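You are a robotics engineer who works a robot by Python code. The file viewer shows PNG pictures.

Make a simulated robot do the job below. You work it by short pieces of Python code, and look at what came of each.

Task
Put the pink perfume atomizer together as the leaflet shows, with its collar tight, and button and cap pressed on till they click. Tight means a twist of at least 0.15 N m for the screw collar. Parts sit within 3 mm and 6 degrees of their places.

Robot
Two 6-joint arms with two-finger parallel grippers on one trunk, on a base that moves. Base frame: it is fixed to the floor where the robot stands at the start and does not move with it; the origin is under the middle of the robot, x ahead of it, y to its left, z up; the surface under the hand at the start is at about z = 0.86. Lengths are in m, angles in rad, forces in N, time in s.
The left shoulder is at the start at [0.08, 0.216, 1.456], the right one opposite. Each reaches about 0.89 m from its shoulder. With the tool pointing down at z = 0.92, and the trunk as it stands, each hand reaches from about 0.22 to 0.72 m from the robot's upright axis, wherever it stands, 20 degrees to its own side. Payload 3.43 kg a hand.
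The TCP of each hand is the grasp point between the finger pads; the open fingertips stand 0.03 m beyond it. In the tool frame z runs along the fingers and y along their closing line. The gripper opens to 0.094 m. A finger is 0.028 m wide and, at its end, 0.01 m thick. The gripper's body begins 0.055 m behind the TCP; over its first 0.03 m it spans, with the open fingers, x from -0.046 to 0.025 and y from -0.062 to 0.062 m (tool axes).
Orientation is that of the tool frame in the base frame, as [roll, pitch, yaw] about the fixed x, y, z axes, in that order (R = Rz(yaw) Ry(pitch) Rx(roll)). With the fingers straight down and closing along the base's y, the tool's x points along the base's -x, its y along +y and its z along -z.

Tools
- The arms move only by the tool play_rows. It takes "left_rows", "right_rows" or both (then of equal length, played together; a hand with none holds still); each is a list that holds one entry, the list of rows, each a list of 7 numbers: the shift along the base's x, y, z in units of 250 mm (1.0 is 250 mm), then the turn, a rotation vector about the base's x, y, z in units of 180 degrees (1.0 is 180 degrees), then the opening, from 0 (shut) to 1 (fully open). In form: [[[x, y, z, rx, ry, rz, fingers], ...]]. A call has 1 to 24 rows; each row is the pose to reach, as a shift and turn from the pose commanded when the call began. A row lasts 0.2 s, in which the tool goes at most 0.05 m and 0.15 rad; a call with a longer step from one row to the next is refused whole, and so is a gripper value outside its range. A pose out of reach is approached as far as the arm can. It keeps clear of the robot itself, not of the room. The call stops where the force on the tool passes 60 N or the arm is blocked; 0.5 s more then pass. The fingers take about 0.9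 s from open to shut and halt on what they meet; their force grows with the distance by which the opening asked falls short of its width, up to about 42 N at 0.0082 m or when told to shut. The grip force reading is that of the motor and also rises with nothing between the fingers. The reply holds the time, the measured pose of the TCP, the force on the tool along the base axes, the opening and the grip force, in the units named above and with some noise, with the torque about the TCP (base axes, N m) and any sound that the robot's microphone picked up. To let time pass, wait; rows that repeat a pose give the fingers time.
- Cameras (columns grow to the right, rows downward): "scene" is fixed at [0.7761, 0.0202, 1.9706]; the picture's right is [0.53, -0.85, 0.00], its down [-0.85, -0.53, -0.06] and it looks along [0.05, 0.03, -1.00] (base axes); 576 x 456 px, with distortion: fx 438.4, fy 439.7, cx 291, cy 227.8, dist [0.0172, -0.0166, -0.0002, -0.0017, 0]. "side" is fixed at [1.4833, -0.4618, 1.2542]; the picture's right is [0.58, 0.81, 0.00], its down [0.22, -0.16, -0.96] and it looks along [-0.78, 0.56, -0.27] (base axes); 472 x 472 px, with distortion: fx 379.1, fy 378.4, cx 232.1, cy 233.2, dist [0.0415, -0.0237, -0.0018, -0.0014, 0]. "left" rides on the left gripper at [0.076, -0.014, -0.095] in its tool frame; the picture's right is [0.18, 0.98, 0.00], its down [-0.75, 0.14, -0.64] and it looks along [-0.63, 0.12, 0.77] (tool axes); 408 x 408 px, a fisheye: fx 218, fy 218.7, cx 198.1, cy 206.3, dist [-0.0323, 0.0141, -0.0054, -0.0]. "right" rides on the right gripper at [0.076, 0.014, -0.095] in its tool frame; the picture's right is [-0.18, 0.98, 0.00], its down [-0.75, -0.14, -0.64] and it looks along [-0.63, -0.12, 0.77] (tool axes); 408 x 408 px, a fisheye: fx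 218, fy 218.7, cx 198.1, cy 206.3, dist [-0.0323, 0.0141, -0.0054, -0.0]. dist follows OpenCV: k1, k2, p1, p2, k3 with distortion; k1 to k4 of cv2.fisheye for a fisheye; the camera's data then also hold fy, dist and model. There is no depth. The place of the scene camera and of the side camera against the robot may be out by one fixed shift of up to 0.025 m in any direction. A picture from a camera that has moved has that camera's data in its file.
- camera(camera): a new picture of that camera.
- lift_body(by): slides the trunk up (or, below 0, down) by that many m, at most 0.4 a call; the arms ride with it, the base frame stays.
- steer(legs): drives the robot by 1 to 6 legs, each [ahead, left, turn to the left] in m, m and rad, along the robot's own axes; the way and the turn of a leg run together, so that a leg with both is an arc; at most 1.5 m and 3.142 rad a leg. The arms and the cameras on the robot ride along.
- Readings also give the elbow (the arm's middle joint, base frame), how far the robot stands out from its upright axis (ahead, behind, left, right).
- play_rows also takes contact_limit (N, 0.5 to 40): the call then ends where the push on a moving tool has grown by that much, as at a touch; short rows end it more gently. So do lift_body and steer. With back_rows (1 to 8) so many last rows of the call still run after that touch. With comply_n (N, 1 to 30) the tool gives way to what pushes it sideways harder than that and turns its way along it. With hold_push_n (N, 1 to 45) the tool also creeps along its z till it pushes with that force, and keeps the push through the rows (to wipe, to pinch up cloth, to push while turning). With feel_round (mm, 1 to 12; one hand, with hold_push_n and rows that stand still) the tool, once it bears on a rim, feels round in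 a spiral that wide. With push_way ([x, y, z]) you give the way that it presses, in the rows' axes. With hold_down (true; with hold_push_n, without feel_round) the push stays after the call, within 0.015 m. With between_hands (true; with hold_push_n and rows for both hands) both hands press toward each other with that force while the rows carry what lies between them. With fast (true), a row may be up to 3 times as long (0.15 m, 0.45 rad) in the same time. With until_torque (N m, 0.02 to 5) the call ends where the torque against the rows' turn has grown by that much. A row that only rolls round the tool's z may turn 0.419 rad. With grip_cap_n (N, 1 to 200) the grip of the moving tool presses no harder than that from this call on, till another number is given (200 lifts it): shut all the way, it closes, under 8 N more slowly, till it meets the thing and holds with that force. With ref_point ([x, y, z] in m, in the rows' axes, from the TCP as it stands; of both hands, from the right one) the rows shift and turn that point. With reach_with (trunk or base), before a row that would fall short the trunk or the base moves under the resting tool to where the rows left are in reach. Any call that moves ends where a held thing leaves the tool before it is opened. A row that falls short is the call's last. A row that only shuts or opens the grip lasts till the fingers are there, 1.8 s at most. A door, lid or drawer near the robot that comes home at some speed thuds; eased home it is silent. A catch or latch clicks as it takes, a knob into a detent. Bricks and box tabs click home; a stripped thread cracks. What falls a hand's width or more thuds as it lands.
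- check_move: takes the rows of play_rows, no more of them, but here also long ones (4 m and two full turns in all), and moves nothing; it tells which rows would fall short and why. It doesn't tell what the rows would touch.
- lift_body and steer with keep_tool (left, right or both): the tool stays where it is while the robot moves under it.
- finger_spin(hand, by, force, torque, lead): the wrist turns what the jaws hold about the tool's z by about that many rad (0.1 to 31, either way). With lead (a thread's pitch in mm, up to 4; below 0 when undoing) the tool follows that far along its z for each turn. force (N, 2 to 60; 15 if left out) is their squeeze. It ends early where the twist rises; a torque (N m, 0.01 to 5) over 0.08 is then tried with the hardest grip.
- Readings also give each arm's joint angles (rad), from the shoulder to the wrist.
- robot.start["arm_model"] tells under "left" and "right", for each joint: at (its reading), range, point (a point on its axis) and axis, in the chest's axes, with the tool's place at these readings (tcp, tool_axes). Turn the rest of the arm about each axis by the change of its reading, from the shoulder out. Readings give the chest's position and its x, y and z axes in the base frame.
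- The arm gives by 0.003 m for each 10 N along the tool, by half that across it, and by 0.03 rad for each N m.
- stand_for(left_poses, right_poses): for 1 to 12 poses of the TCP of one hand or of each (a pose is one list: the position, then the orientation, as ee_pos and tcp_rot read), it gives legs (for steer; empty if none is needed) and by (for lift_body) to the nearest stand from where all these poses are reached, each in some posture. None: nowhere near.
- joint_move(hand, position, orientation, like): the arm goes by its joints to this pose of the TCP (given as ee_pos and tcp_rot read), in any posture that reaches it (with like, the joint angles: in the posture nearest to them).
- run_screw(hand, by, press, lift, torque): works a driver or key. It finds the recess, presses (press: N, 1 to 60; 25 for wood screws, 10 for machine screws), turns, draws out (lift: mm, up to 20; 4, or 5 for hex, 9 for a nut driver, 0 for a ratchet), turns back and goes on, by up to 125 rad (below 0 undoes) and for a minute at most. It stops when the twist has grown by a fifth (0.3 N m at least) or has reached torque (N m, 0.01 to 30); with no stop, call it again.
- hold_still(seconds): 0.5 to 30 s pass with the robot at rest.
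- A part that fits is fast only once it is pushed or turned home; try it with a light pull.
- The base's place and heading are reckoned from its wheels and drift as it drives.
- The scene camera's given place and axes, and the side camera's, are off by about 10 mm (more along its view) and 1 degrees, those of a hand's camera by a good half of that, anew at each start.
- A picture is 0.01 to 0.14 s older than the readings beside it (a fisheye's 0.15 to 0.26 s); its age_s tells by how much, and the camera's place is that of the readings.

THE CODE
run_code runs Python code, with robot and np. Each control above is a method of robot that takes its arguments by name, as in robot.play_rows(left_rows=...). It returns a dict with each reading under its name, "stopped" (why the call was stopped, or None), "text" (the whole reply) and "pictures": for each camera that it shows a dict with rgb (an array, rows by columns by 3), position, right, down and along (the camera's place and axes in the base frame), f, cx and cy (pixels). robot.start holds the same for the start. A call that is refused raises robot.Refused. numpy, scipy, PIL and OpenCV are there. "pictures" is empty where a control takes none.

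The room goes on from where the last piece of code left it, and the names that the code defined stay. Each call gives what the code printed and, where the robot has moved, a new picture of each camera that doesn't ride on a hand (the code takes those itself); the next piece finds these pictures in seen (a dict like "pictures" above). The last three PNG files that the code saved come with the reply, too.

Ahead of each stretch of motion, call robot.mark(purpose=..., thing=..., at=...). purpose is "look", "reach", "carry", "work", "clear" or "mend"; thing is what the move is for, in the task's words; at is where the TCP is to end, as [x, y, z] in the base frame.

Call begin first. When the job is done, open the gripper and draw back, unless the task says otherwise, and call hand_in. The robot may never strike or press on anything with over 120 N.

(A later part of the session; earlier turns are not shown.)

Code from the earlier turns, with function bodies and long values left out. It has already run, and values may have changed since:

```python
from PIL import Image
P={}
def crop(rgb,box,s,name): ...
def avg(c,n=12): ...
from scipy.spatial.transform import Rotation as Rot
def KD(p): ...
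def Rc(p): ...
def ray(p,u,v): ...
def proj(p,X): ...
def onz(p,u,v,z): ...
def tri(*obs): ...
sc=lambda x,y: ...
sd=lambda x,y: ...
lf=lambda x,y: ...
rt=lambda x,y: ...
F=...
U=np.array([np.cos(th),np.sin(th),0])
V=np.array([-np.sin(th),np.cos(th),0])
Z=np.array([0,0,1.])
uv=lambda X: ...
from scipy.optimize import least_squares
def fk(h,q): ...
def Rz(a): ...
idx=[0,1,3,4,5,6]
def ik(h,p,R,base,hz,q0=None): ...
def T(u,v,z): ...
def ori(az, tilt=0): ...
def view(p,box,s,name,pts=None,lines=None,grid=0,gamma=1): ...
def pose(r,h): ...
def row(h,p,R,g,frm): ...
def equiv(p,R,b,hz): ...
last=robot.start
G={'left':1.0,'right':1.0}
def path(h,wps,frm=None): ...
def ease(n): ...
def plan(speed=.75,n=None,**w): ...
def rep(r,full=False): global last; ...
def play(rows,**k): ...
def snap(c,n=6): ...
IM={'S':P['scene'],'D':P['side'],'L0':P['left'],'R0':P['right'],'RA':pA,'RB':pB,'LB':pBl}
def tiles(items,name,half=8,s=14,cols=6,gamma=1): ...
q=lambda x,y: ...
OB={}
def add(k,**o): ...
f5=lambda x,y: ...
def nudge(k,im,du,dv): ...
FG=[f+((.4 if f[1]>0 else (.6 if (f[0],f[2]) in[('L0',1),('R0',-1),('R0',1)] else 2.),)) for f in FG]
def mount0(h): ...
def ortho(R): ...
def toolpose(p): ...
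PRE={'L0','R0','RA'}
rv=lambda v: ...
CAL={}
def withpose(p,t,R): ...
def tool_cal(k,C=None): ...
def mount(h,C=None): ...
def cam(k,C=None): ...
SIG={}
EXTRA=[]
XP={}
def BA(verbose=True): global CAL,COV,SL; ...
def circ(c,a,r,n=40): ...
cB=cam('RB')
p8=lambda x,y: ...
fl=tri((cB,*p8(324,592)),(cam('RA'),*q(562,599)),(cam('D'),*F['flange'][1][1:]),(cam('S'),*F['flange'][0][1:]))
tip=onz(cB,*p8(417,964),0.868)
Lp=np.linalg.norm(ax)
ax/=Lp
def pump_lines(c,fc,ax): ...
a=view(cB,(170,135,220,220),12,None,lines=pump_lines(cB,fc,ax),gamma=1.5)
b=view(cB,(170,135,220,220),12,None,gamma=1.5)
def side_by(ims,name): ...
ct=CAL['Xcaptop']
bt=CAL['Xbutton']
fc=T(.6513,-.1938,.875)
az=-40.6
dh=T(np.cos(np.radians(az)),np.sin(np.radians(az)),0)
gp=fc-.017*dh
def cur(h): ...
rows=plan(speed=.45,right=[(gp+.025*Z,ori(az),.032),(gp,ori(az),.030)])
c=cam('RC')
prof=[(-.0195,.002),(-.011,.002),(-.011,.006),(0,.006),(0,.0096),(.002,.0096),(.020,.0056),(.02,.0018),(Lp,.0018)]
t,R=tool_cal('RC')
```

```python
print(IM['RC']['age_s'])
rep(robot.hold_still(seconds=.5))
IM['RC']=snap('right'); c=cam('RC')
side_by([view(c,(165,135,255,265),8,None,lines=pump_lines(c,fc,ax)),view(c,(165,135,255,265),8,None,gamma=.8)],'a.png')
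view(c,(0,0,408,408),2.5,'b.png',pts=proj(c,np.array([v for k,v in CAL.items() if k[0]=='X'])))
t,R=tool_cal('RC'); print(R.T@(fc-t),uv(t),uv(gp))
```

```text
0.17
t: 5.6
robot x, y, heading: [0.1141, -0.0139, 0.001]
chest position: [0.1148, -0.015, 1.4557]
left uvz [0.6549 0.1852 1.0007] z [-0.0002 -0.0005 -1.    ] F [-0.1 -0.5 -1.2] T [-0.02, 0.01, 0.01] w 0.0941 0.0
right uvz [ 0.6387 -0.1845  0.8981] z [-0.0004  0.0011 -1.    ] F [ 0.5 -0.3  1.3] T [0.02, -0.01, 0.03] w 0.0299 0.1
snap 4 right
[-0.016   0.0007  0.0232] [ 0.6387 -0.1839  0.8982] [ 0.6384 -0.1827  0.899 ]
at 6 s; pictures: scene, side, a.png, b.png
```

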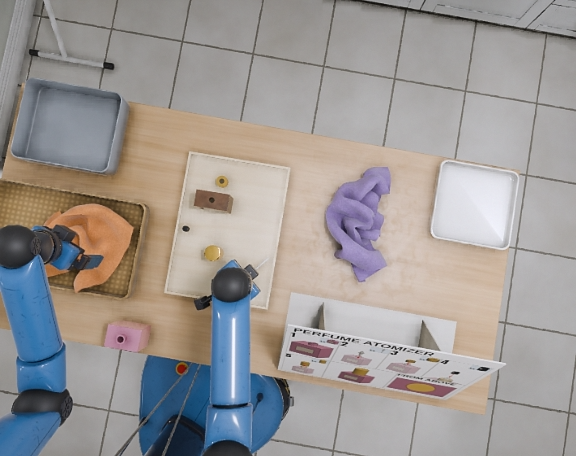

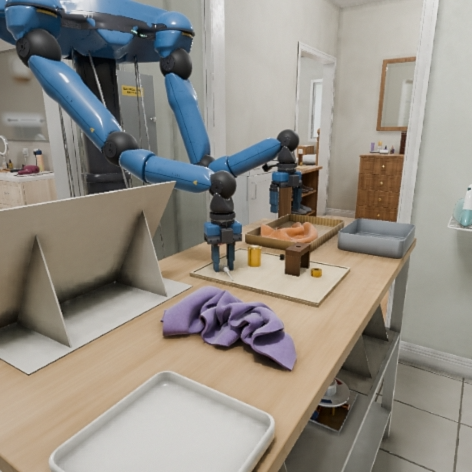

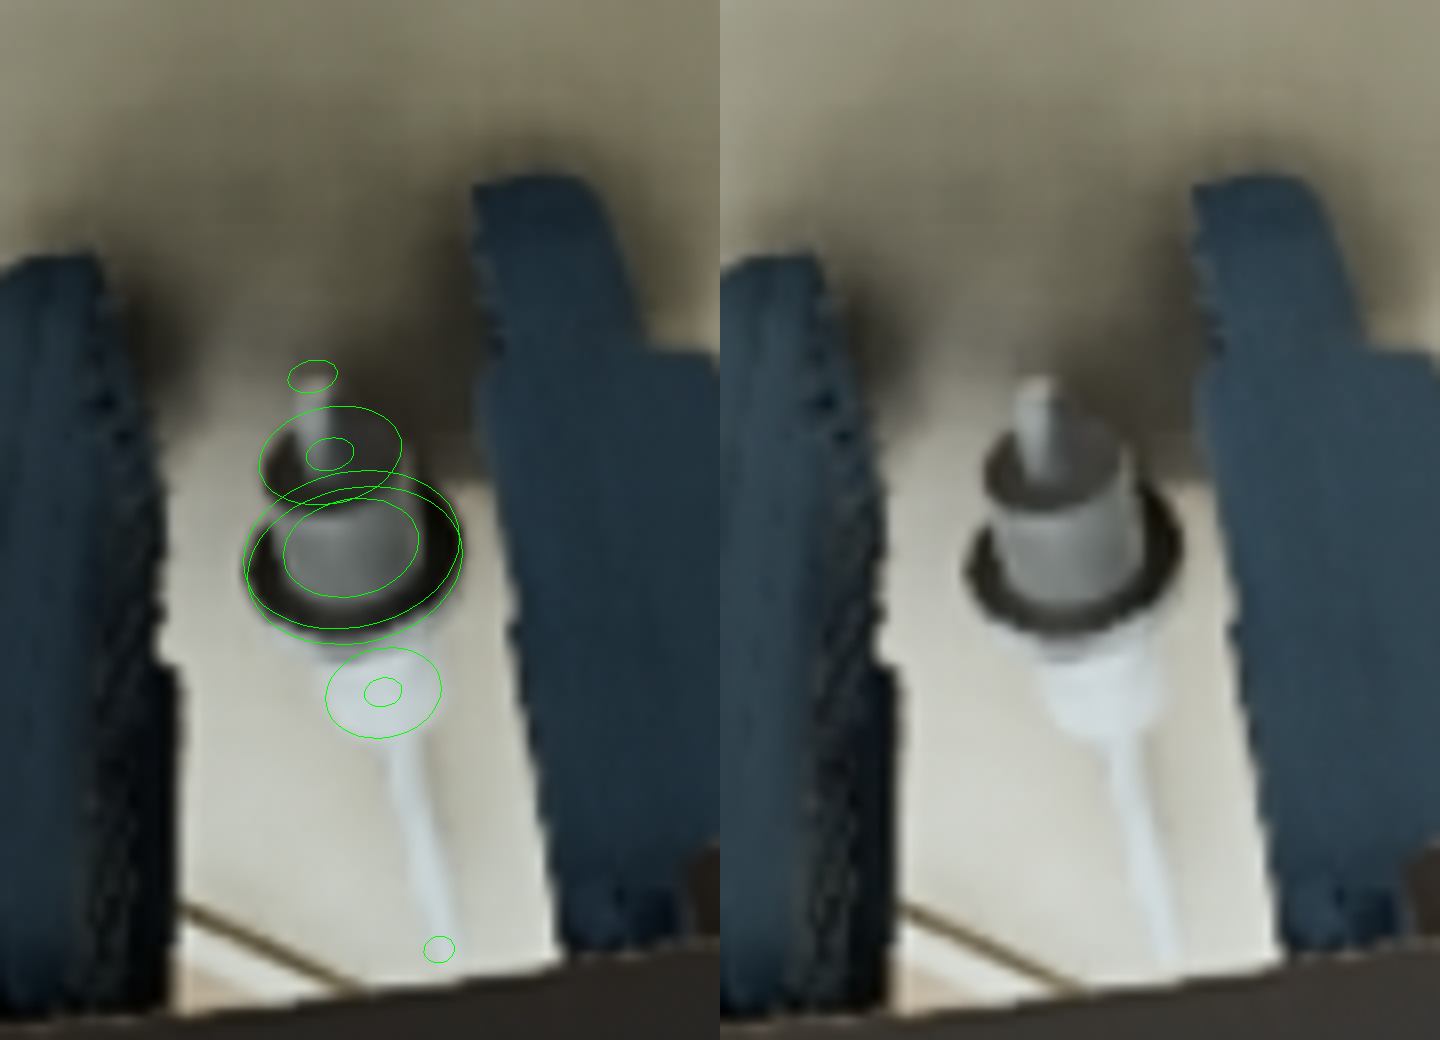

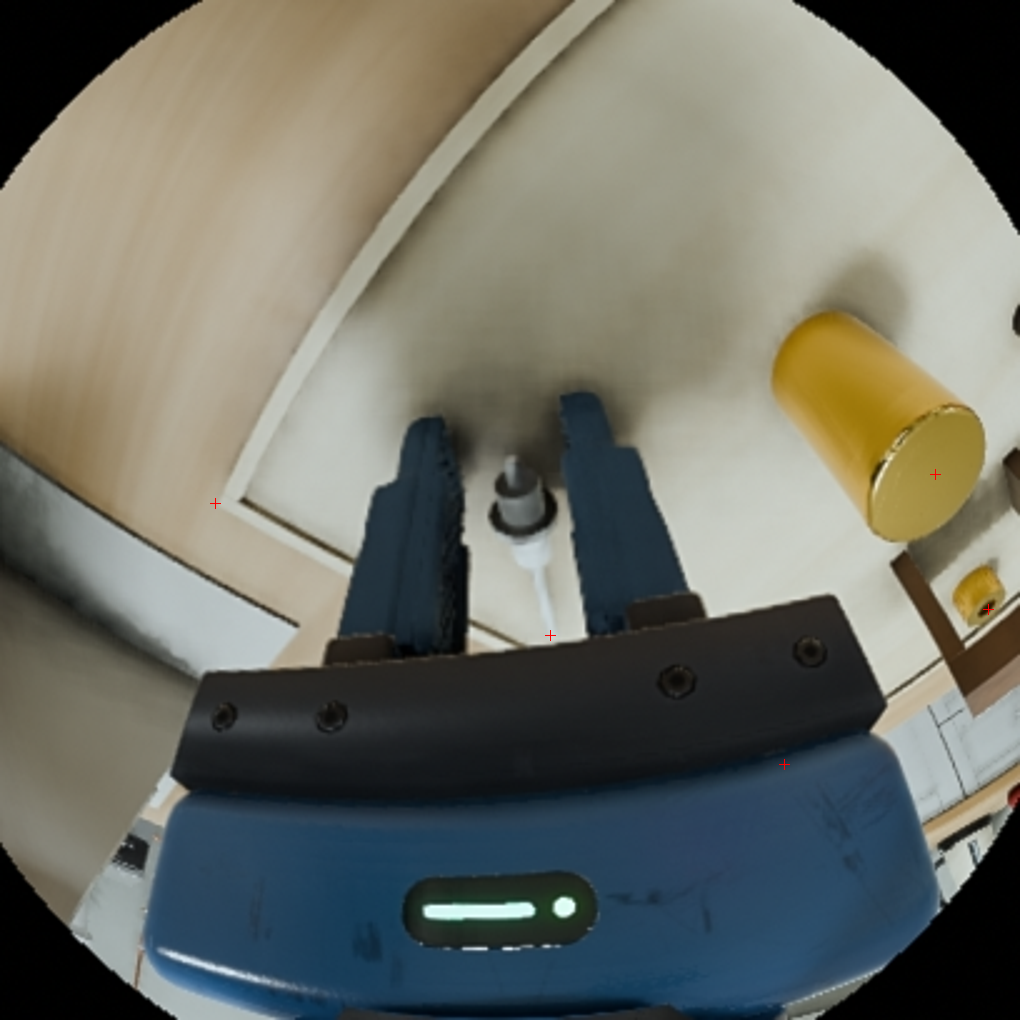

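```python
import inspect
LOOSE={'RA':[.002]*3+[.004]*3,'RB':[.002,.001,.0007]+[.003]*3,'LB':[.002,.001,.0007]+[.003]*3}
def BA(verbose=True):
    global CAL,COV,SL
    pr={'left':[.004]*3+[.008]*3,'right':[.004]*3+[.008]*3,'scene':[.012]*3+[.015]*3,'side':[.012]*3+[.015]*3,'shift':[.012]*3,'drift':[.003,.003,.005],'fing':[.002,.0005,.0008],'armoff':[.001]*3}
    pr.update(XP)
    used={im for d in OB.values() for im in d}
    for k in sorted(used):
        if IM[k]['cam'] in G: pr['im'+k]=LOOSE.get(k,[.0005]*3+[.0015]*3)
    x0=[];SL={}
    for k,s in pr.items(): SL[k]=slice(len(x0),len(x0)+len(s)); x0+=list(CAL.get(k,np.zeros(len(s))))
    for k,d in OB.items():
        SL['X'+k]=slice(len(x0),len(x0)+3); x0+=list(CAL['X'+k] if 'X'+k in CAL else tri(*[(cam(im),*o) for im,o in d.items()])[0])
    def res(x,show=False):
        C={k:x[s] for k,s in SL.items()}; r=[C[k]/np.array(s) for k,s in pr.items()]
        for im in sorted(used):
            ks=[k for k in OB if im in OB[k]]
            e=proj(cam(im,C),np.array([C['X'+k] for k in ks]))-np.array([OB[k][im] for k in ks])
            r.append((e/np.array([SIG.get((k,im),.45) for k in ks])[:,None]).ravel())
            if show and (np.hypot(*e.T)>.6).any(): print(im,' '.join(f'{k}({a:.1f},{b:.1f})' for k,(a,b) in zip(ks,e) if np.hypot(a,b)>.6))
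        mc={h:withpose(P[h],*mount(h,C)) for h in G}
        for im,sx,sy,w,o,sg in FG:
            f=C['fing']; e=proj(mc[IM[im]['cam']],np.array([sx*(.013+f[0]),sy*(w/2+f[2]),.03+f[1]]))[0]-o; r.append(e/np.array([.4,sg]))
        for grp in [['trayNL','trayNR','trayFL','trayFR'],['b1','b2','b3','b4']]:
            z=np.array([C['X'+k][2] for k in grp]); r.append((z-z.mean())/.0003)
        for f in EXTRA: r.append(f(C))
        return np.concatenate(r)
    s=least_squares(res,np.array(x0),x_scale=.001,loss='soft_l1',f_scale=2,max_nfev=15)
    CAL={k:s.x[sl] for k,sl in SL.items()}; COV=np.linalg.inv(s.jac.T@s.jac); sd_=np.sqrt(np.diag(COV))
    res(s.x,True)
    for k,sl in SL.items():
        if k[0]=='X': print(k,uv(CAL[k]),(sd_[sl]*1e3).round(1))
        elif verbose: print(k,(CAL[k]*1e3).round(1),(sd_[sl]*1e3).round(1) if k[:2]!='im' else '')
add('flange',RB=p8(324,592),RA=q(561.5,599),RC=(165+353/8-.5,135+558/8-.5))
add('trayNR',RC=q(217,503)); add('captop',RC=q(928.5,474.5)); add('collar',RC=q(986,608.5))
add('leafc',RB=q(305,524),RC=q(299,627),S=(290.5,292.5))
add('standfoot',RB=q(796,478),RC=q(890,565),D=sd(735,549)[1:])
SIG[('leafc','S')]=1.5
tiles([(im,k,OB[k][im]) for k in['trayNR','collar','leafc','standfoot'] for im in OB[k]],'a.png')
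BA()
t,R=tool_cal('RC'); print('flange in tool',R.T@(CAL['Xflange']-t),'tip',R.T@(CAL['Xtubetip']-t))
```

```text
D captop(0.2,0.8)
L0 trayNL(0.0,0.6)
S leafc(-0.7,-0.6)
left [ 6.7 -4.  -3.   5.5 -7.6 -4.4] [0.9 0.9 1.1 4.8 5.4 3.2]
right [ 3.1 -3.2 -0.6 -4.2  2.5  3.3] [0.8 0.5 1.1 2.9 4.  2.7]
scene [ -5.5   0.    2.7  -7.7 -12.8  -6.4] [9.2 9.1 7.8 7.9 7.4 3.5]
side [ 1.2 -9.  -2.9 -9.5  4.2  3.1] [8.3 8.6 7.7 4.3 3.1 3.9]
shift [-4.2 -9.  -0.2] [7.7 8.3 7.4]
drift [-2.3 -0.1 -0.3] [1.3 1.7 2.5]
fing [0.5 0.1 0.6] [0.2 0.5 0.3]
armoff [ 0.1 -0.1  0.1] [0.9 0.9 0.9]
imL0 [-0.1 -0.   0.3 -0.7 -0.6 -0.2] 
imLB [ 1.7  0.  -0.6  2.3  0.7  1.2] 
imR0 [-0.   0.   0.2  0.8 -0.3 -0.5] 
imRA [ 0.3  0.4 -0.5 -3.3  1.   2.9] 
imRB [ 0.9 -0.5 -0.8 -1.8  0.8  0.6] 
imRC [-0.1  0.1  0.2  0.2  0.2  0.1] 
Xneck [0.4655 0.0641 0.943 ] [1.3 1.4 1.6]
Xcaptop [ 0.6928 -0.1041  0.9184] [1.1 0.7 1.4]
Xstandhole [ 0.8169 -0.0841  0.9357] [1.6 1.  1.4]
Xcollar [ 0.8728 -0.091   0.8824] [1.8 1.1 1.6]
Xbutton [ 0.7411 -0.0218  0.8793] [1.3 1.  1.6]
Xtubetip [ 0.7029 -0.238   0.8684] [1.4 0.9 1.7]
XtrayNL [0.5766 0.0044 0.8686] [1.  1.  1.4]
XtrayNR [ 0.5767 -0.2563  0.8687] [0.9 0.9 1.4]
XtrayFR [ 0.938  -0.2541  0.8687] [2.3 1.5 1.4]
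XtrayFL [0.9365 0.0049 0.8688] [2.  1.5 1.4]
Xb1 [0.4398 0.0236 0.9273] [1.5 1.5 1.5]
Xb2 [0.4915 0.0245 0.9273] [1.2 1.3 1.5]
Xb3 [0.4914 0.1023 0.9274] [1.3 1.3 1.5]
Xb2low [0.4908 0.0246 0.8581] [1.2 1.5 1.8]
Xb4 [0.4406 0.1041 0.9273] [1.3 1.4 1.5]
Xb3low [0.4904 0.1028 0.8573] [1.2 1.3 2.1]
Xflange [ 0.6529 -0.1953  0.8735] [1.7 0.9 2.5]
Xleafc [ 0.6272 -0.3053  0.8614] [1.9 2.5 2.7]
Xstandfoot [ 0.7972 -0.1243  0.8669] [1.6 0.9 1.6]
flange in tool [-0.0184  0.0004  0.0249] tip [-0.0841  0.0007  0.0299]
at 6 s; pictures: a.png
```

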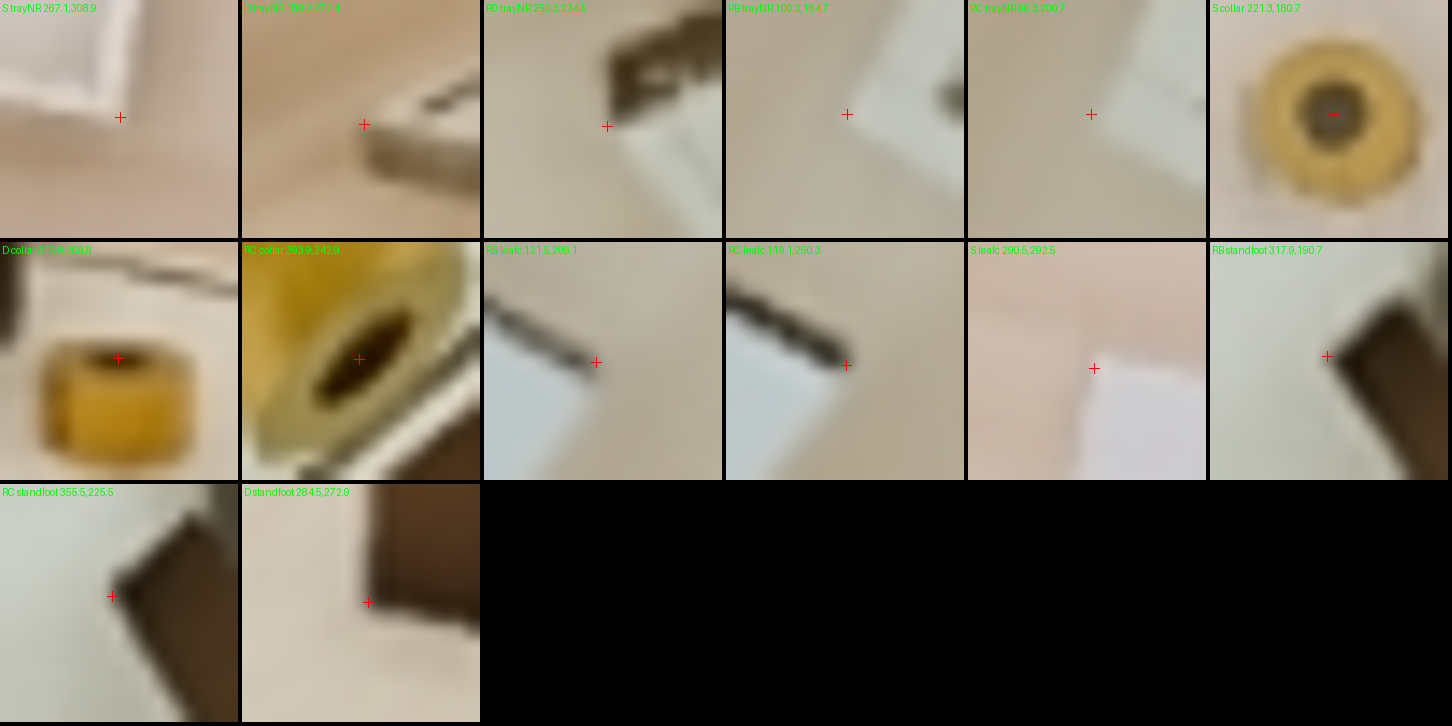

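```python
nudge('trayNR','RC',.5,0); nudge('collar','RC',.3,0); nudge('leafc','S',-.1,-1.1)
play(dict(right_rows=[[[0,0,0,0,0,0,0]]]),grip_cap_n=20)
IM['RD']=snap('right'); c=cam('RD')
side_by([view(c,(165,135,255,265),8,None,lines=pump_lines(c,fc,ax)),view(c,(165,135,255,265),8,None,gamma=.6)],'a.png')
```

```text
t: 7.4
right joints allow a turn about the tool's z of: [2.094, -3.84]
robot x, y, heading: [0.1141, -0.0139, 0.001]
chest position: [0.1147, -0.015, 1.4557]
left uvz [0.6549 0.1852 1.0008] z [-0.0002 -0.0005 -1.    ] F [-0.7  0.1  1. ] T [0.0, -0.02, 0.0] w 0.0941 0.1
right uvz [ 0.6391 -0.1842  0.8981] z [-0.0004  0.0011 -1.    ] F [0.1 0.2 1.1] T [0.03, 0.0, -0.01] w 0.0111 17.3
snap 5 right
at 7 s; pictures: scene, side, a.png
```

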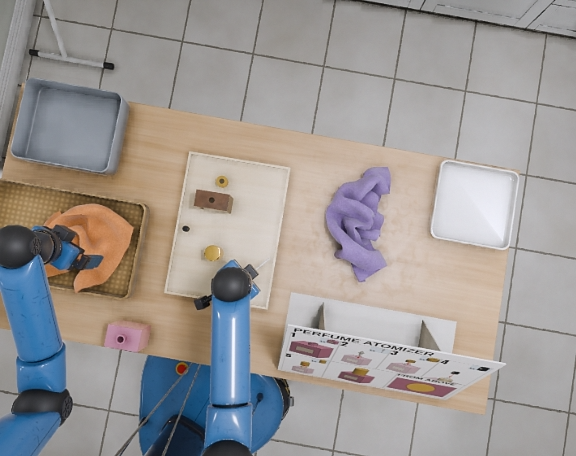

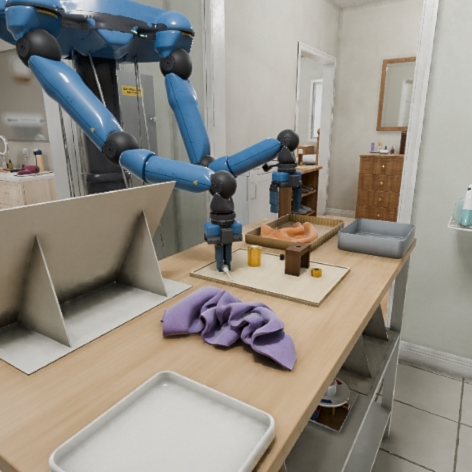

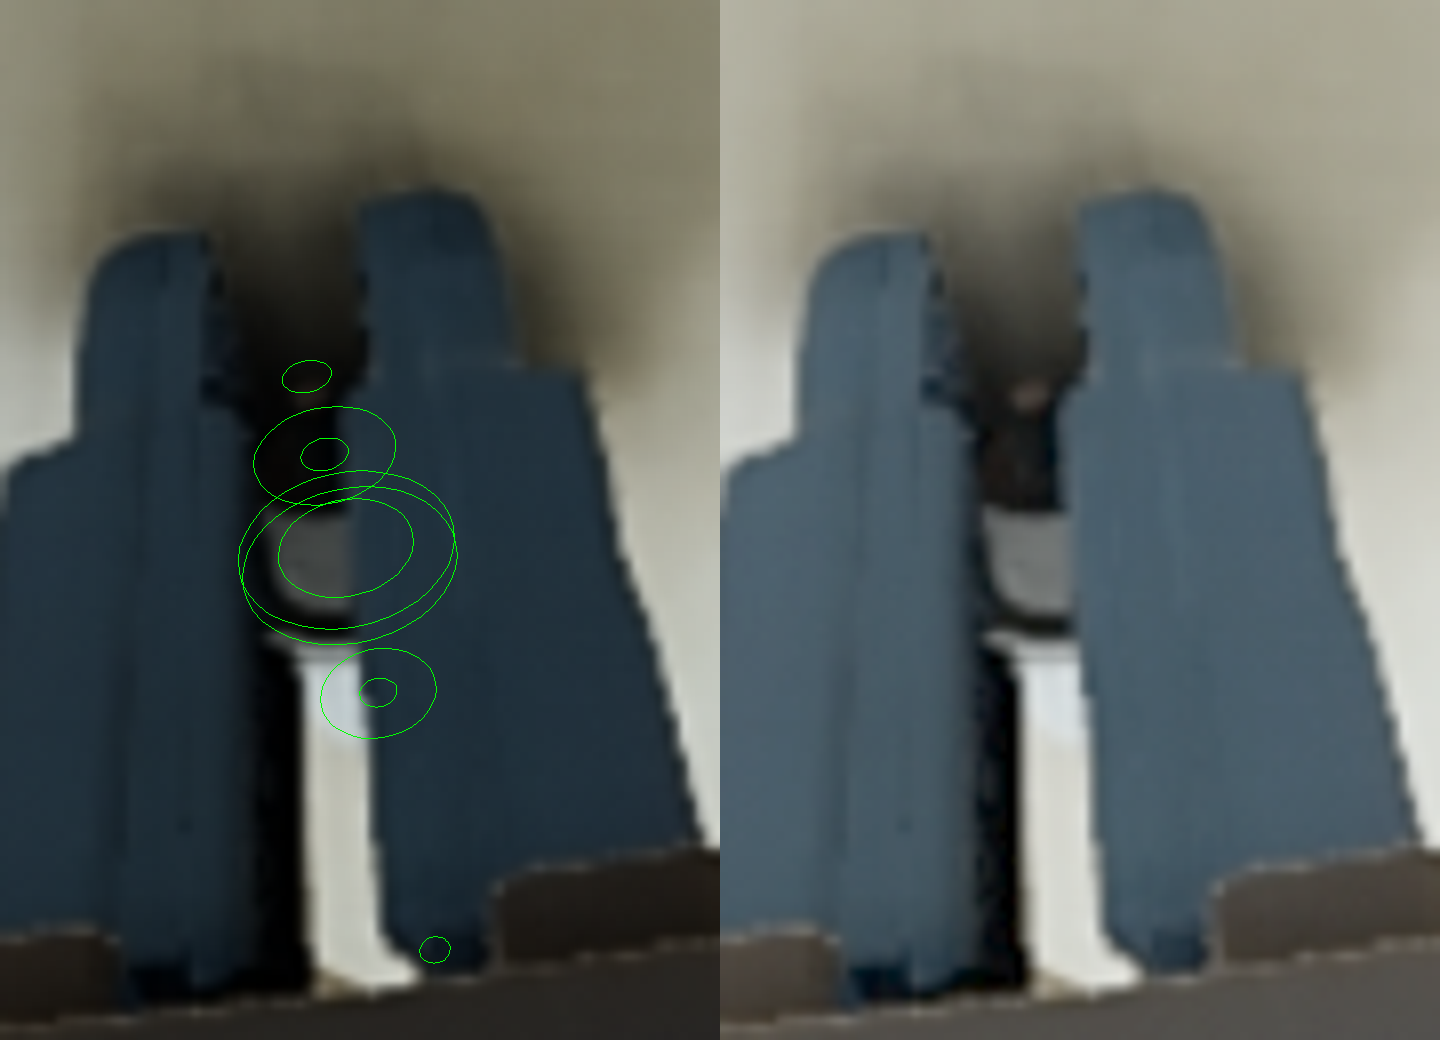

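```python
t,R=tool_cal('RC'); fl_t=np.array([-.0175,0,.024]); tip_t=np.array([-.0845,0,.0305])
Xc=CAL['Xcollar']
wr=[(T(.632,-.178,.955),ori(az),None),(T(.46,-.05,1.005),ori(72,84.5),None)]
wl=[(T(.745,.07,1.02),ori(-6),.07),(np.r_[Xc[:2],1.12],ori(18),.042)]
rows=plan(speed=.85,right=wr,left=wl); print(len(rows['right_rows'][0]))
base=np.array([.1147,-.015,.001])
def trace(h,rows,hz=1.456,pts={}):
    p0,R0_=cur(h); qq=np.array(last[h+'_joint angles'])
    for r in rows[h+'_rows'][0]:
        p=p0+.25*np.array(r[:3]);R=rv(np.pi*np.array(r[3:6]))@R0_; qq,e=ik(h,p,R,base,hz,qq)
        print('tcp',uv(p).round(3),'wr',uv(p-.205*R[:,2]).round(3),'cam',uv(p+R@mount(h)[0]).round(3),*[f'{k} {uv(p+R@v).round(3)}' for k,v in pts.items()],qq[idx].round(2),'' if e<1e-5 else 'FAIL')
trace('right',rows,pts={'tip':tip_t}); print(robot.check_move(**rows)['text'])
for hz in[1.27,1.5]:
    qq,e=ik('right',wr[-1][0],wr[-1][1],base,hz,[-.7,.1,0,1.5,1.2,-1.3,-1.4]); print(qq,e,uv(fk('right',qq)[2][3]+np.r_[base[:2],hz]))
qq,e=ik('left',np.r_[Xc[:2],.897],ori(18),base,1.27); print(qq,e,uv(fk('left',qq)[2][3]+np.r_[base[:2],1.27]))
```

```text
22
tcp [ 0.638 -0.182  0.914] wr [ 0.638 -0.182  1.119] cam [ 0.585 -0.122  1.01 ] tip [ 0.702 -0.237  0.884] [-0.58  0.62  0.86  0.   -1.49  0.9 ] 
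tcp [ 0.634 -0.18   0.947] wr [ 0.634 -0.18   1.152] cam [ 0.581 -0.12   1.042] tip [ 0.698 -0.235  0.916] [-0.58  0.59  1.02  0.   -1.61  0.91] 
tcp [ 0.613 -0.163  0.973] wr [ 0.603 -0.166  1.177] cam [ 0.553 -0.107  1.066] tip [ 0.681 -0.215  0.945] [-0.62  0.5   1.26  0.   -1.71  0.9 ] 
tcp [ 0.597 -0.151  0.982] wr [ 0.57  -0.16   1.185] cam [ 0.525 -0.103  1.071] tip [ 0.672 -0.196  0.959] [-0.65  0.41  1.43  0.01 -1.7   0.84] 
tcp [ 0.585 -0.143  0.988] wr [ 0.542 -0.159  1.188] cam [ 0.502 -0.102  1.071] tip [ 0.665 -0.181  0.971] [-0.66  0.33  1.55  0.02 -1.65  0.78] 
tcp [ 0.575 -0.135  0.992] wr [ 0.516 -0.16   1.187] cam [ 0.482 -0.104  1.068] tip [ 0.659 -0.166  0.981] [-0.68  0.26  1.65  0.04 -1.59  0.71] 
tcp [ 0.566 -0.128  0.995] wr [ 0.493 -0.163  1.183] cam [ 0.464 -0.107  1.063] tip [ 0.652 -0.152  0.99 ] [-0.69  0.2   1.72  0.06 -1.52  0.63] 
tcp [ 0.557 -0.121  0.997] wr [ 0.472 -0.168  1.177] cam [ 0.448 -0.111  1.057] tip [ 0.645 -0.138  1.   ] [-0.69  0.14  1.79  0.09 -1.44  0.55] 
tcp [ 0.549 -0.115  0.999] wr [ 0.452 -0.174  1.17 ] cam [ 0.434 -0.115  1.049] tip [ 0.637 -0.124  1.009] [-0.69  0.08  1.84  0.13 -1.35  0.46] 
tcp [ 0.54  -0.109  1.   ] wr [ 0.435 -0.18   1.161] cam [ 0.423 -0.12   1.04 ] tip [ 0.629 -0.111  1.018] [-0.69  0.02  1.87  0.19 -1.25  0.36] 
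tcp [ 0.533 -0.103  1.001] wr [ 0.42  -0.187  1.151] cam [ 0.413 -0.125  1.031] tip [ 0.619 -0.099  1.027] [-0.68 -0.03  1.89  0.26 -1.16  0.24] 
tcp [ 0.525 -0.098  1.002] wr [ 0.408 -0.195  1.14 ] cam [ 0.406 -0.129  1.021] tip [ 0.608 -0.087  1.035] [-0.67 -0.07  1.91  0.34 -1.07  0.11] 
tcp [ 0.518 -0.092  1.003] wr [ 0.398 -0.202  1.127] cam [ 0.4   -0.134  1.01 ] tip [ 0.596 -0.076  1.043] [-0.66 -0.11  1.9   0.45 -0.99 -0.05] 
tcp [ 0.51  -0.087  1.003] wr [ 0.39  -0.21   1.115] cam [ 0.397 -0.138  1.   ] tip [ 0.584 -0.065  1.051] [-0.64 -0.14  1.89  0.57 -0.92 -0.23] 
tcp [ 0.503 -0.081  1.004] wr [ 0.384 -0.217  1.102] cam [ 0.395 -0.142  0.989] tip [ 0.57  -0.055  1.058] [-0.62 -0.16  1.87  0.72 -0.87 -0.44] 
tcp [ 0.496 -0.076  1.004] wr [ 0.381 -0.224  1.088] cam [ 0.395 -0.145  0.979] tip [ 0.556 -0.046  1.064] [-0.6  -0.17  1.84  0.88 -0.85 -0.66] 
tcp [ 0.489 -0.071  1.005] wr [ 0.38  -0.23   1.075] cam [ 0.397 -0.147  0.969] tip [ 0.54  -0.038  1.07 ] [-0.58 -0.18  1.81  1.04 -0.86 -0.88] 
tcp [ 0.482 -0.066  1.005] wr [ 0.381 -0.235  1.062] cam [ 0.4   -0.148  0.96 ] tip [ 0.525 -0.031  1.075] [-0.57 -0.17  1.76  1.19 -0.89 -1.08] 
tcp [ 0.475 -0.061  1.005] wr [ 0.384 -0.239  1.05 ] cam [ 0.404 -0.148  0.951] tip [ 0.509 -0.024  1.08 ] [-0.55 -0.16  1.71  1.31 -0.95 -1.28] 
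tcp [ 0.468 -0.056  1.005] wr [ 0.389 -0.242  1.038] cam [ 0.41  -0.147  0.943] tip [ 0.492 -0.019  1.083] [-0.54 -0.15  1.66  1.42 -1.02 -1.45] 
tcp [ 0.463 -0.052  1.005] wr [ 0.394 -0.244  1.029] cam [ 0.415 -0.145  0.938] tip [ 0.479 -0.015  1.085] [-0.53 -0.13  1.62  1.48 -1.08 -1.57] 
tcp [ 0.46  -0.05   1.005] wr [ 0.397 -0.244  1.025] cam [ 0.418 -0.144  0.935] tip [ 0.472 -0.013  1.086] [-0.53 -0.12  1.59  1.51 -1.11 -1.63] 
every row is in reach
[-0.5272 -0.0745  0.      2.1416  1.2546 -1.2252 -0.9964] 2.2759201067875224e-16 [ 0.1028 -0.2857  0.906 ]
[-0.5271 -0.0823  0.      1.4137  1.5825 -1.1069 -1.7905] 1.794490946644852e-16 [ 0.0999 -0.2861  1.136 ]
[ 0.0682  1.0351  0.      0.6043  0.0002 -1.6395  0.6324] 5.054609071908473e-16 [0.5696 0.0084 1.1171]
at 7 s; pictures: scene, side
```

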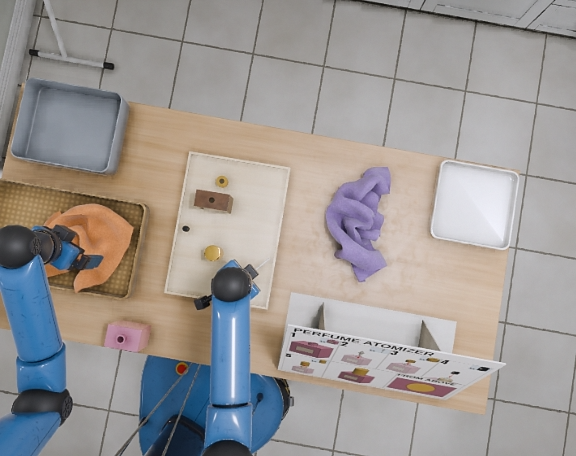

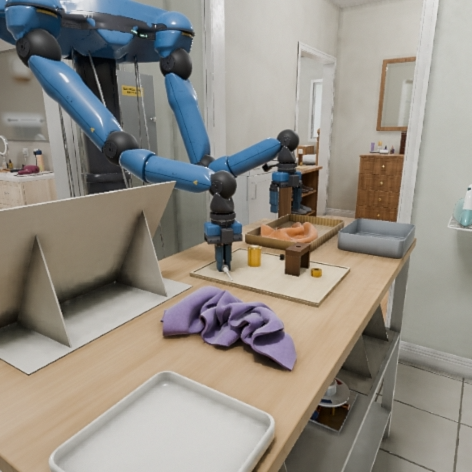

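```python
wr=[(T(.632,-.178,.96),ori(az-1,-2),None),(T(.55,-.115,1.0),ori(-65,-42),None),(T(.45,-.035,1.015),ori(-90,-84.5),None)]
rows=plan(speed=.8,right=wr,left=wl); print(len(rows['right_rows'][0]))
trace('right',rows,pts={'tip':tip_t}); trace('left',rows); print(robot.check_move(**rows)['text'])
for hz in[1.27,1.5]:
    qq,e=ik('right',wr[-1][0],wr[-1][1],base,hz,[-.7,.1,0,1.5,1.2,-1.3,1.6]); print(qq,e,uv(fk('right',qq)[2][3]+np.r_[base[:2],hz]))
```

```text
18
tcp [ 0.638 -0.183  0.913] wr [ 0.639 -0.183  1.118] cam [ 0.586 -0.123  1.009] tip [ 0.702 -0.238  0.882] [-0.57  0.63  0.85  0.   -1.48  0.9 ] 
tcp [ 0.635 -0.181  0.943] wr [ 0.638 -0.183  1.148] cam [ 0.584 -0.121  1.04 ] tip [ 0.699 -0.236  0.911] [-0.58  0.61  0.98  0.01 -1.6   0.91] 
tcp [ 0.624 -0.172  0.971] wr [ 0.637 -0.185  1.175] cam [ 0.58  -0.116  1.073] tip [ 0.684 -0.228  0.933] [-0.57  0.59  1.09  0.07 -1.73  0.95] 
tcp [ 0.613 -0.163  0.98 ] wr [ 0.637 -0.192  1.182] cam [ 0.579 -0.112  1.089] tip [ 0.666 -0.219  0.935] [-0.56  0.59  1.11  0.16 -1.8   1.01] 
tcp [ 0.602 -0.155  0.986] wr [ 0.637 -0.2    1.182] cam [ 0.577 -0.111  1.1  ] tip [ 0.649 -0.21   0.933] [-0.54  0.58  1.13  0.26 -1.84  1.08] 
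tcp [ 0.591 -0.147  0.99 ] wr [ 0.635 -0.209  1.18 ] cam [ 0.576 -0.11   1.108] tip [ 0.632 -0.2    0.93 ] [-0.53  0.57  1.14  0.36 -1.87  1.15] 
tcp [ 0.58  -0.138  0.993] wr [ 0.631 -0.218  1.175] cam [ 0.574 -0.111  1.114] tip [ 0.614 -0.189  0.927] [-0.51  0.55  1.15  0.46 -1.89  1.22] 
tcp [ 0.569 -0.13   0.996] wr [ 0.624 -0.227  1.167] cam [ 0.571 -0.112  1.119] tip [ 0.597 -0.176  0.924] [-0.5   0.53  1.17  0.56 -1.9   1.29] 
tcp [ 0.557 -0.121  0.998] wr [ 0.615 -0.235  1.158] cam [ 0.566 -0.114  1.123] tip [ 0.578 -0.162  0.922] [-0.49  0.5   1.2   0.67 -1.9   1.36] 
tcp [ 0.544 -0.111  1.001] wr [ 0.602 -0.242  1.148] cam [ 0.559 -0.116  1.125] tip [ 0.56  -0.146  0.92 ] [-0.47  0.45  1.24  0.77 -1.88  1.42] 
tcp [ 0.531 -0.1    1.004] wr [ 0.586 -0.248  1.136] cam [ 0.55  -0.117  1.127] tip [ 0.542 -0.129  0.92 ] [-0.47  0.4   1.29  0.88 -1.86  1.48] 
tcp [ 0.518 -0.09   1.007] wr [ 0.568 -0.252  1.123] cam [ 0.539 -0.119  1.127] tip [ 0.525 -0.111  0.92 ] [-0.46  0.34  1.33  0.98 -1.81  1.53] 
tcp [ 0.505 -0.08   1.01 ] wr [ 0.548 -0.254  1.108] cam [ 0.527 -0.121  1.125] tip [ 0.509 -0.093  0.921] [-0.46  0.28  1.37  1.08 -1.76  1.56] 
tcp [ 0.492 -0.069  1.012] wr [ 0.526 -0.254  1.092] cam [ 0.513 -0.123  1.122] tip [ 0.494 -0.074  0.922] [-0.46  0.22  1.41  1.17 -1.69  1.58] 
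tcp [ 0.479 -0.058  1.013] wr [ 0.504 -0.252  1.075] cam [ 0.498 -0.124  1.118] tip [ 0.479 -0.055  0.924] [-0.47  0.16  1.44  1.26 -1.62  1.58] 
tcp [ 0.466 -0.048  1.014] wr [ 0.48  -0.248  1.057] cam [ 0.482 -0.124  1.112] tip [ 0.465 -0.036  0.925] [-0.49  0.1   1.46  1.36 -1.54  1.56] 
tcp [ 0.455 -0.039  1.015] wr [ 0.46  -0.242  1.042] cam [ 0.468 -0.123  1.106] tip [ 0.455 -0.02   0.927] [-0.51  0.05  1.47  1.44 -1.47  1.53] 
tcp [ 0.45  -0.035  1.015] wr [ 0.45  -0.239  1.035] cam [ 0.461 -0.123  1.103] tip [ 0.45  -0.013  0.928] [-0.52  0.03  1.47  1.48 -1.43  1.51] 
tcp [0.66  0.178 1.   ] wr [0.66  0.178 1.205] cam [0.576 0.191 1.098] [ 0.55  0.19  1.8   0.   -2.   -0.53] 
tcp [0.672 0.164 1.001] wr [0.672 0.164 1.206] cam [0.587 0.174 1.099] [ 0.51  0.22  1.77  0.   -1.99 -0.46] 
tcp [0.686 0.146 1.003] wr [0.686 0.146 1.208] cam [0.601 0.152 1.101] [ 0.46  0.25  1.73  0.   -1.98 -0.37] 
tcp [0.7   0.128 1.006] wr [0.7   0.128 1.211] cam [0.615 0.13  1.104] [ 0.42  0.29  1.69  0.   -1.98 -0.28] 
tcp [0.714 0.11  1.01 ] wr [0.714 0.11  1.215] cam [0.629 0.108 1.108] [ 0.38  0.33  1.65  0.   -1.97 -0.2 ] 
tcp [0.728 0.092 1.014] wr [0.728 0.092 1.219] cam [0.643 0.087 1.112] [ 0.34  0.37  1.6   0.   -1.96 -0.12] 
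tcp [0.742 0.074 1.019] wr [0.742 0.074 1.224] cam [0.657 0.065 1.117] [ 0.31  0.41  1.54  0.   -1.95 -0.04] 
tcp [0.756 0.056 1.024] wr [0.756 0.056 1.229] cam [0.672 0.044 1.122] [ 0.27  0.46  1.48  0.   -1.94  0.04] 
tcp [0.769 0.039 1.031] wr [0.769 0.039 1.236] cam [0.686 0.023 1.129] [ 0.24  0.51  1.42  0.   -1.93  0.12] 
tcp [0.783 0.022 1.038] wr [0.783 0.022 1.243] cam [0.7   0.002 1.136] [ 0.22  0.56  1.36  0.   -1.92  0.19] 
tcp [0.796 0.005 1.047] wr [0.796 0.005 1.252] cam [ 0.715 -0.018  1.145] [ 0.19  0.62  1.29  0.   -1.91  0.26] 
tcp [ 0.809 -0.011  1.057] wr [ 0.809 -0.011  1.262] cam [ 0.729 -0.038  1.155] [ 0.17  0.67  1.22  0.   -1.9   0.32] 
tcp [ 0.822 -0.027  1.068] wr [ 0.822 -0.027  1.273] cam [ 0.743 -0.058  1.166] [ 0.14  0.73  1.15  0.   -1.88  0.39] 
tcp [ 0.834 -0.043  1.079] wr [ 0.834 -0.043  1.284] cam [ 0.756 -0.076  1.177] [ 0.12  0.79  1.07  0.   -1.86  0.45] 
tcp [ 0.847 -0.058  1.091] wr [ 0.847 -0.058  1.296] cam [ 0.77  -0.095  1.189] [ 0.11  0.86  0.98  0.   -1.84  0.51] 
tcp [ 0.859 -0.073  1.104] wr [ 0.859 -0.073  1.309] cam [ 0.784 -0.113  1.202] [ 0.09  0.94  0.87  0.   -1.81  0.57] 
tcp [ 0.868 -0.085  1.115] wr [ 0.868 -0.085  1.32 ] cam [ 0.794 -0.127  1.213] [ 0.07  1.    0.77  0.   -1.77  0.61] 
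tcp [ 0.873 -0.091  1.12 ] wr [ 0.873 -0.091  1.325] cam [ 0.8   -0.134  1.218] [ 0.07  1.04  0.72  0.   -1.75  0.63] 
every row is in reach
[-0.5202  0.0774  0.      2.004   1.4214 -1.5019  2.0932] 1.3313923801291772e-16 [ 0.1573 -0.2785  0.9117]
[-0.5202  0.0594  0.      1.2895  1.5057 -1.4197  1.3605] 2.299271990071293e-16 [ 0.1509 -0.2794  1.1406]
at 7 s; pictures: scene, side
```

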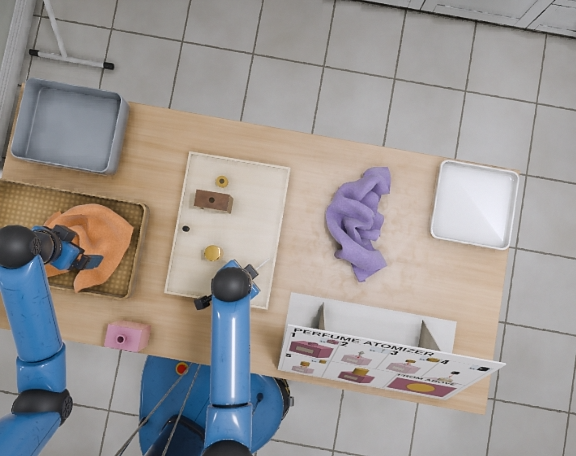

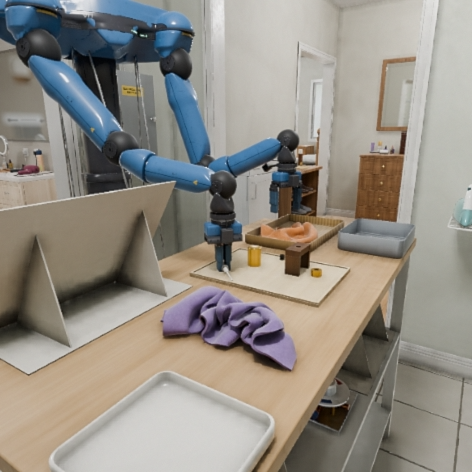

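```python
wr=[(T(.630,-.175,.96),ori(az-1,-1),None),(T(.54,-.085,1.005),ori(-61,-33),None),(T(.452,-.022,1.025),ori(-90,-84.5),None)]
rows=plan(speed=.8,right=wr,left=wl)
p0,R0_=cur('right'); E=np.array([T(.43,-.305,.86)+s*T(.16,0,.265) for s in np.linspace(0,1,50)])
dmin=min(np.linalg.norm(E-(p0+.25*np.array(r[:3])-k*(rv(np.pi*np.array(r[3:6]))@R0_)[:,2]),axis=1).min() for r in rows['right_rows'][0] for k in(.205,.14,.08))
ck=robot.check_move(**rows)['text']; print(len(rows['right_rows'][0]),dmin,ck)
assert dmin>.08 and 'every row' in ck
robot.mark(purpose='carry',thing='pump',at=wr[-1][0].tolist())
play(rows)
def settle():
    global last; last=robot.hold_still(seconds=.5)
settle()
IM['RE']=snap('right'); IM['LE']=snap('left'); IM['DE']=snap('side')
def allpts(): return np.array([v for k,v in CAL.items() if k[0]=='X'])
t,R=tool_cal('RE'); PP=np.array([t+R@fl_t,t+R@tip_t])
view(cam('RE'),(0,0,408,408),2.5,'a.png',pts=proj(cam('RE'),np.r_[allpts(),PP]))
view(cam('LE'),(0,0,408,408),2.5,'b.png',pts=proj(cam('LE'),allpts()))
view(cam('DE'),(130,150,260,260),8,'c.png',pts=proj(cam('DE'),PP))
```

```text
18 0.10372853371671648 every row is in reach
t: 12.4
left joints allow a turn about the tool's z of: [3.491, -2.269]
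right joints allow a turn about the tool's z of: [1.396, -4.538]
robot x, y, heading: [0.1141, -0.0139, 0.001]
chest position: [0.115, -0.015, 1.4557]
left uvz [ 0.8721 -0.0905  1.1182] z [ 0.0002 -0.0006 -1.    ] F [0.1 0.4 0.3] T [0.0, 0.0, -0.03] w 0.0431 0.2
right uvz [ 0.4512 -0.0216  1.0244] z [ 0.0029  0.9954 -0.0956] F [-1.1 -0.2  0.1] T [0.02, -0.05, 0.02] w 0.011 17.7
snap 6 right
snap 7 left
snap 8 side
at 13 s; pictures: scene, side, a.png, b.png, c.png
```

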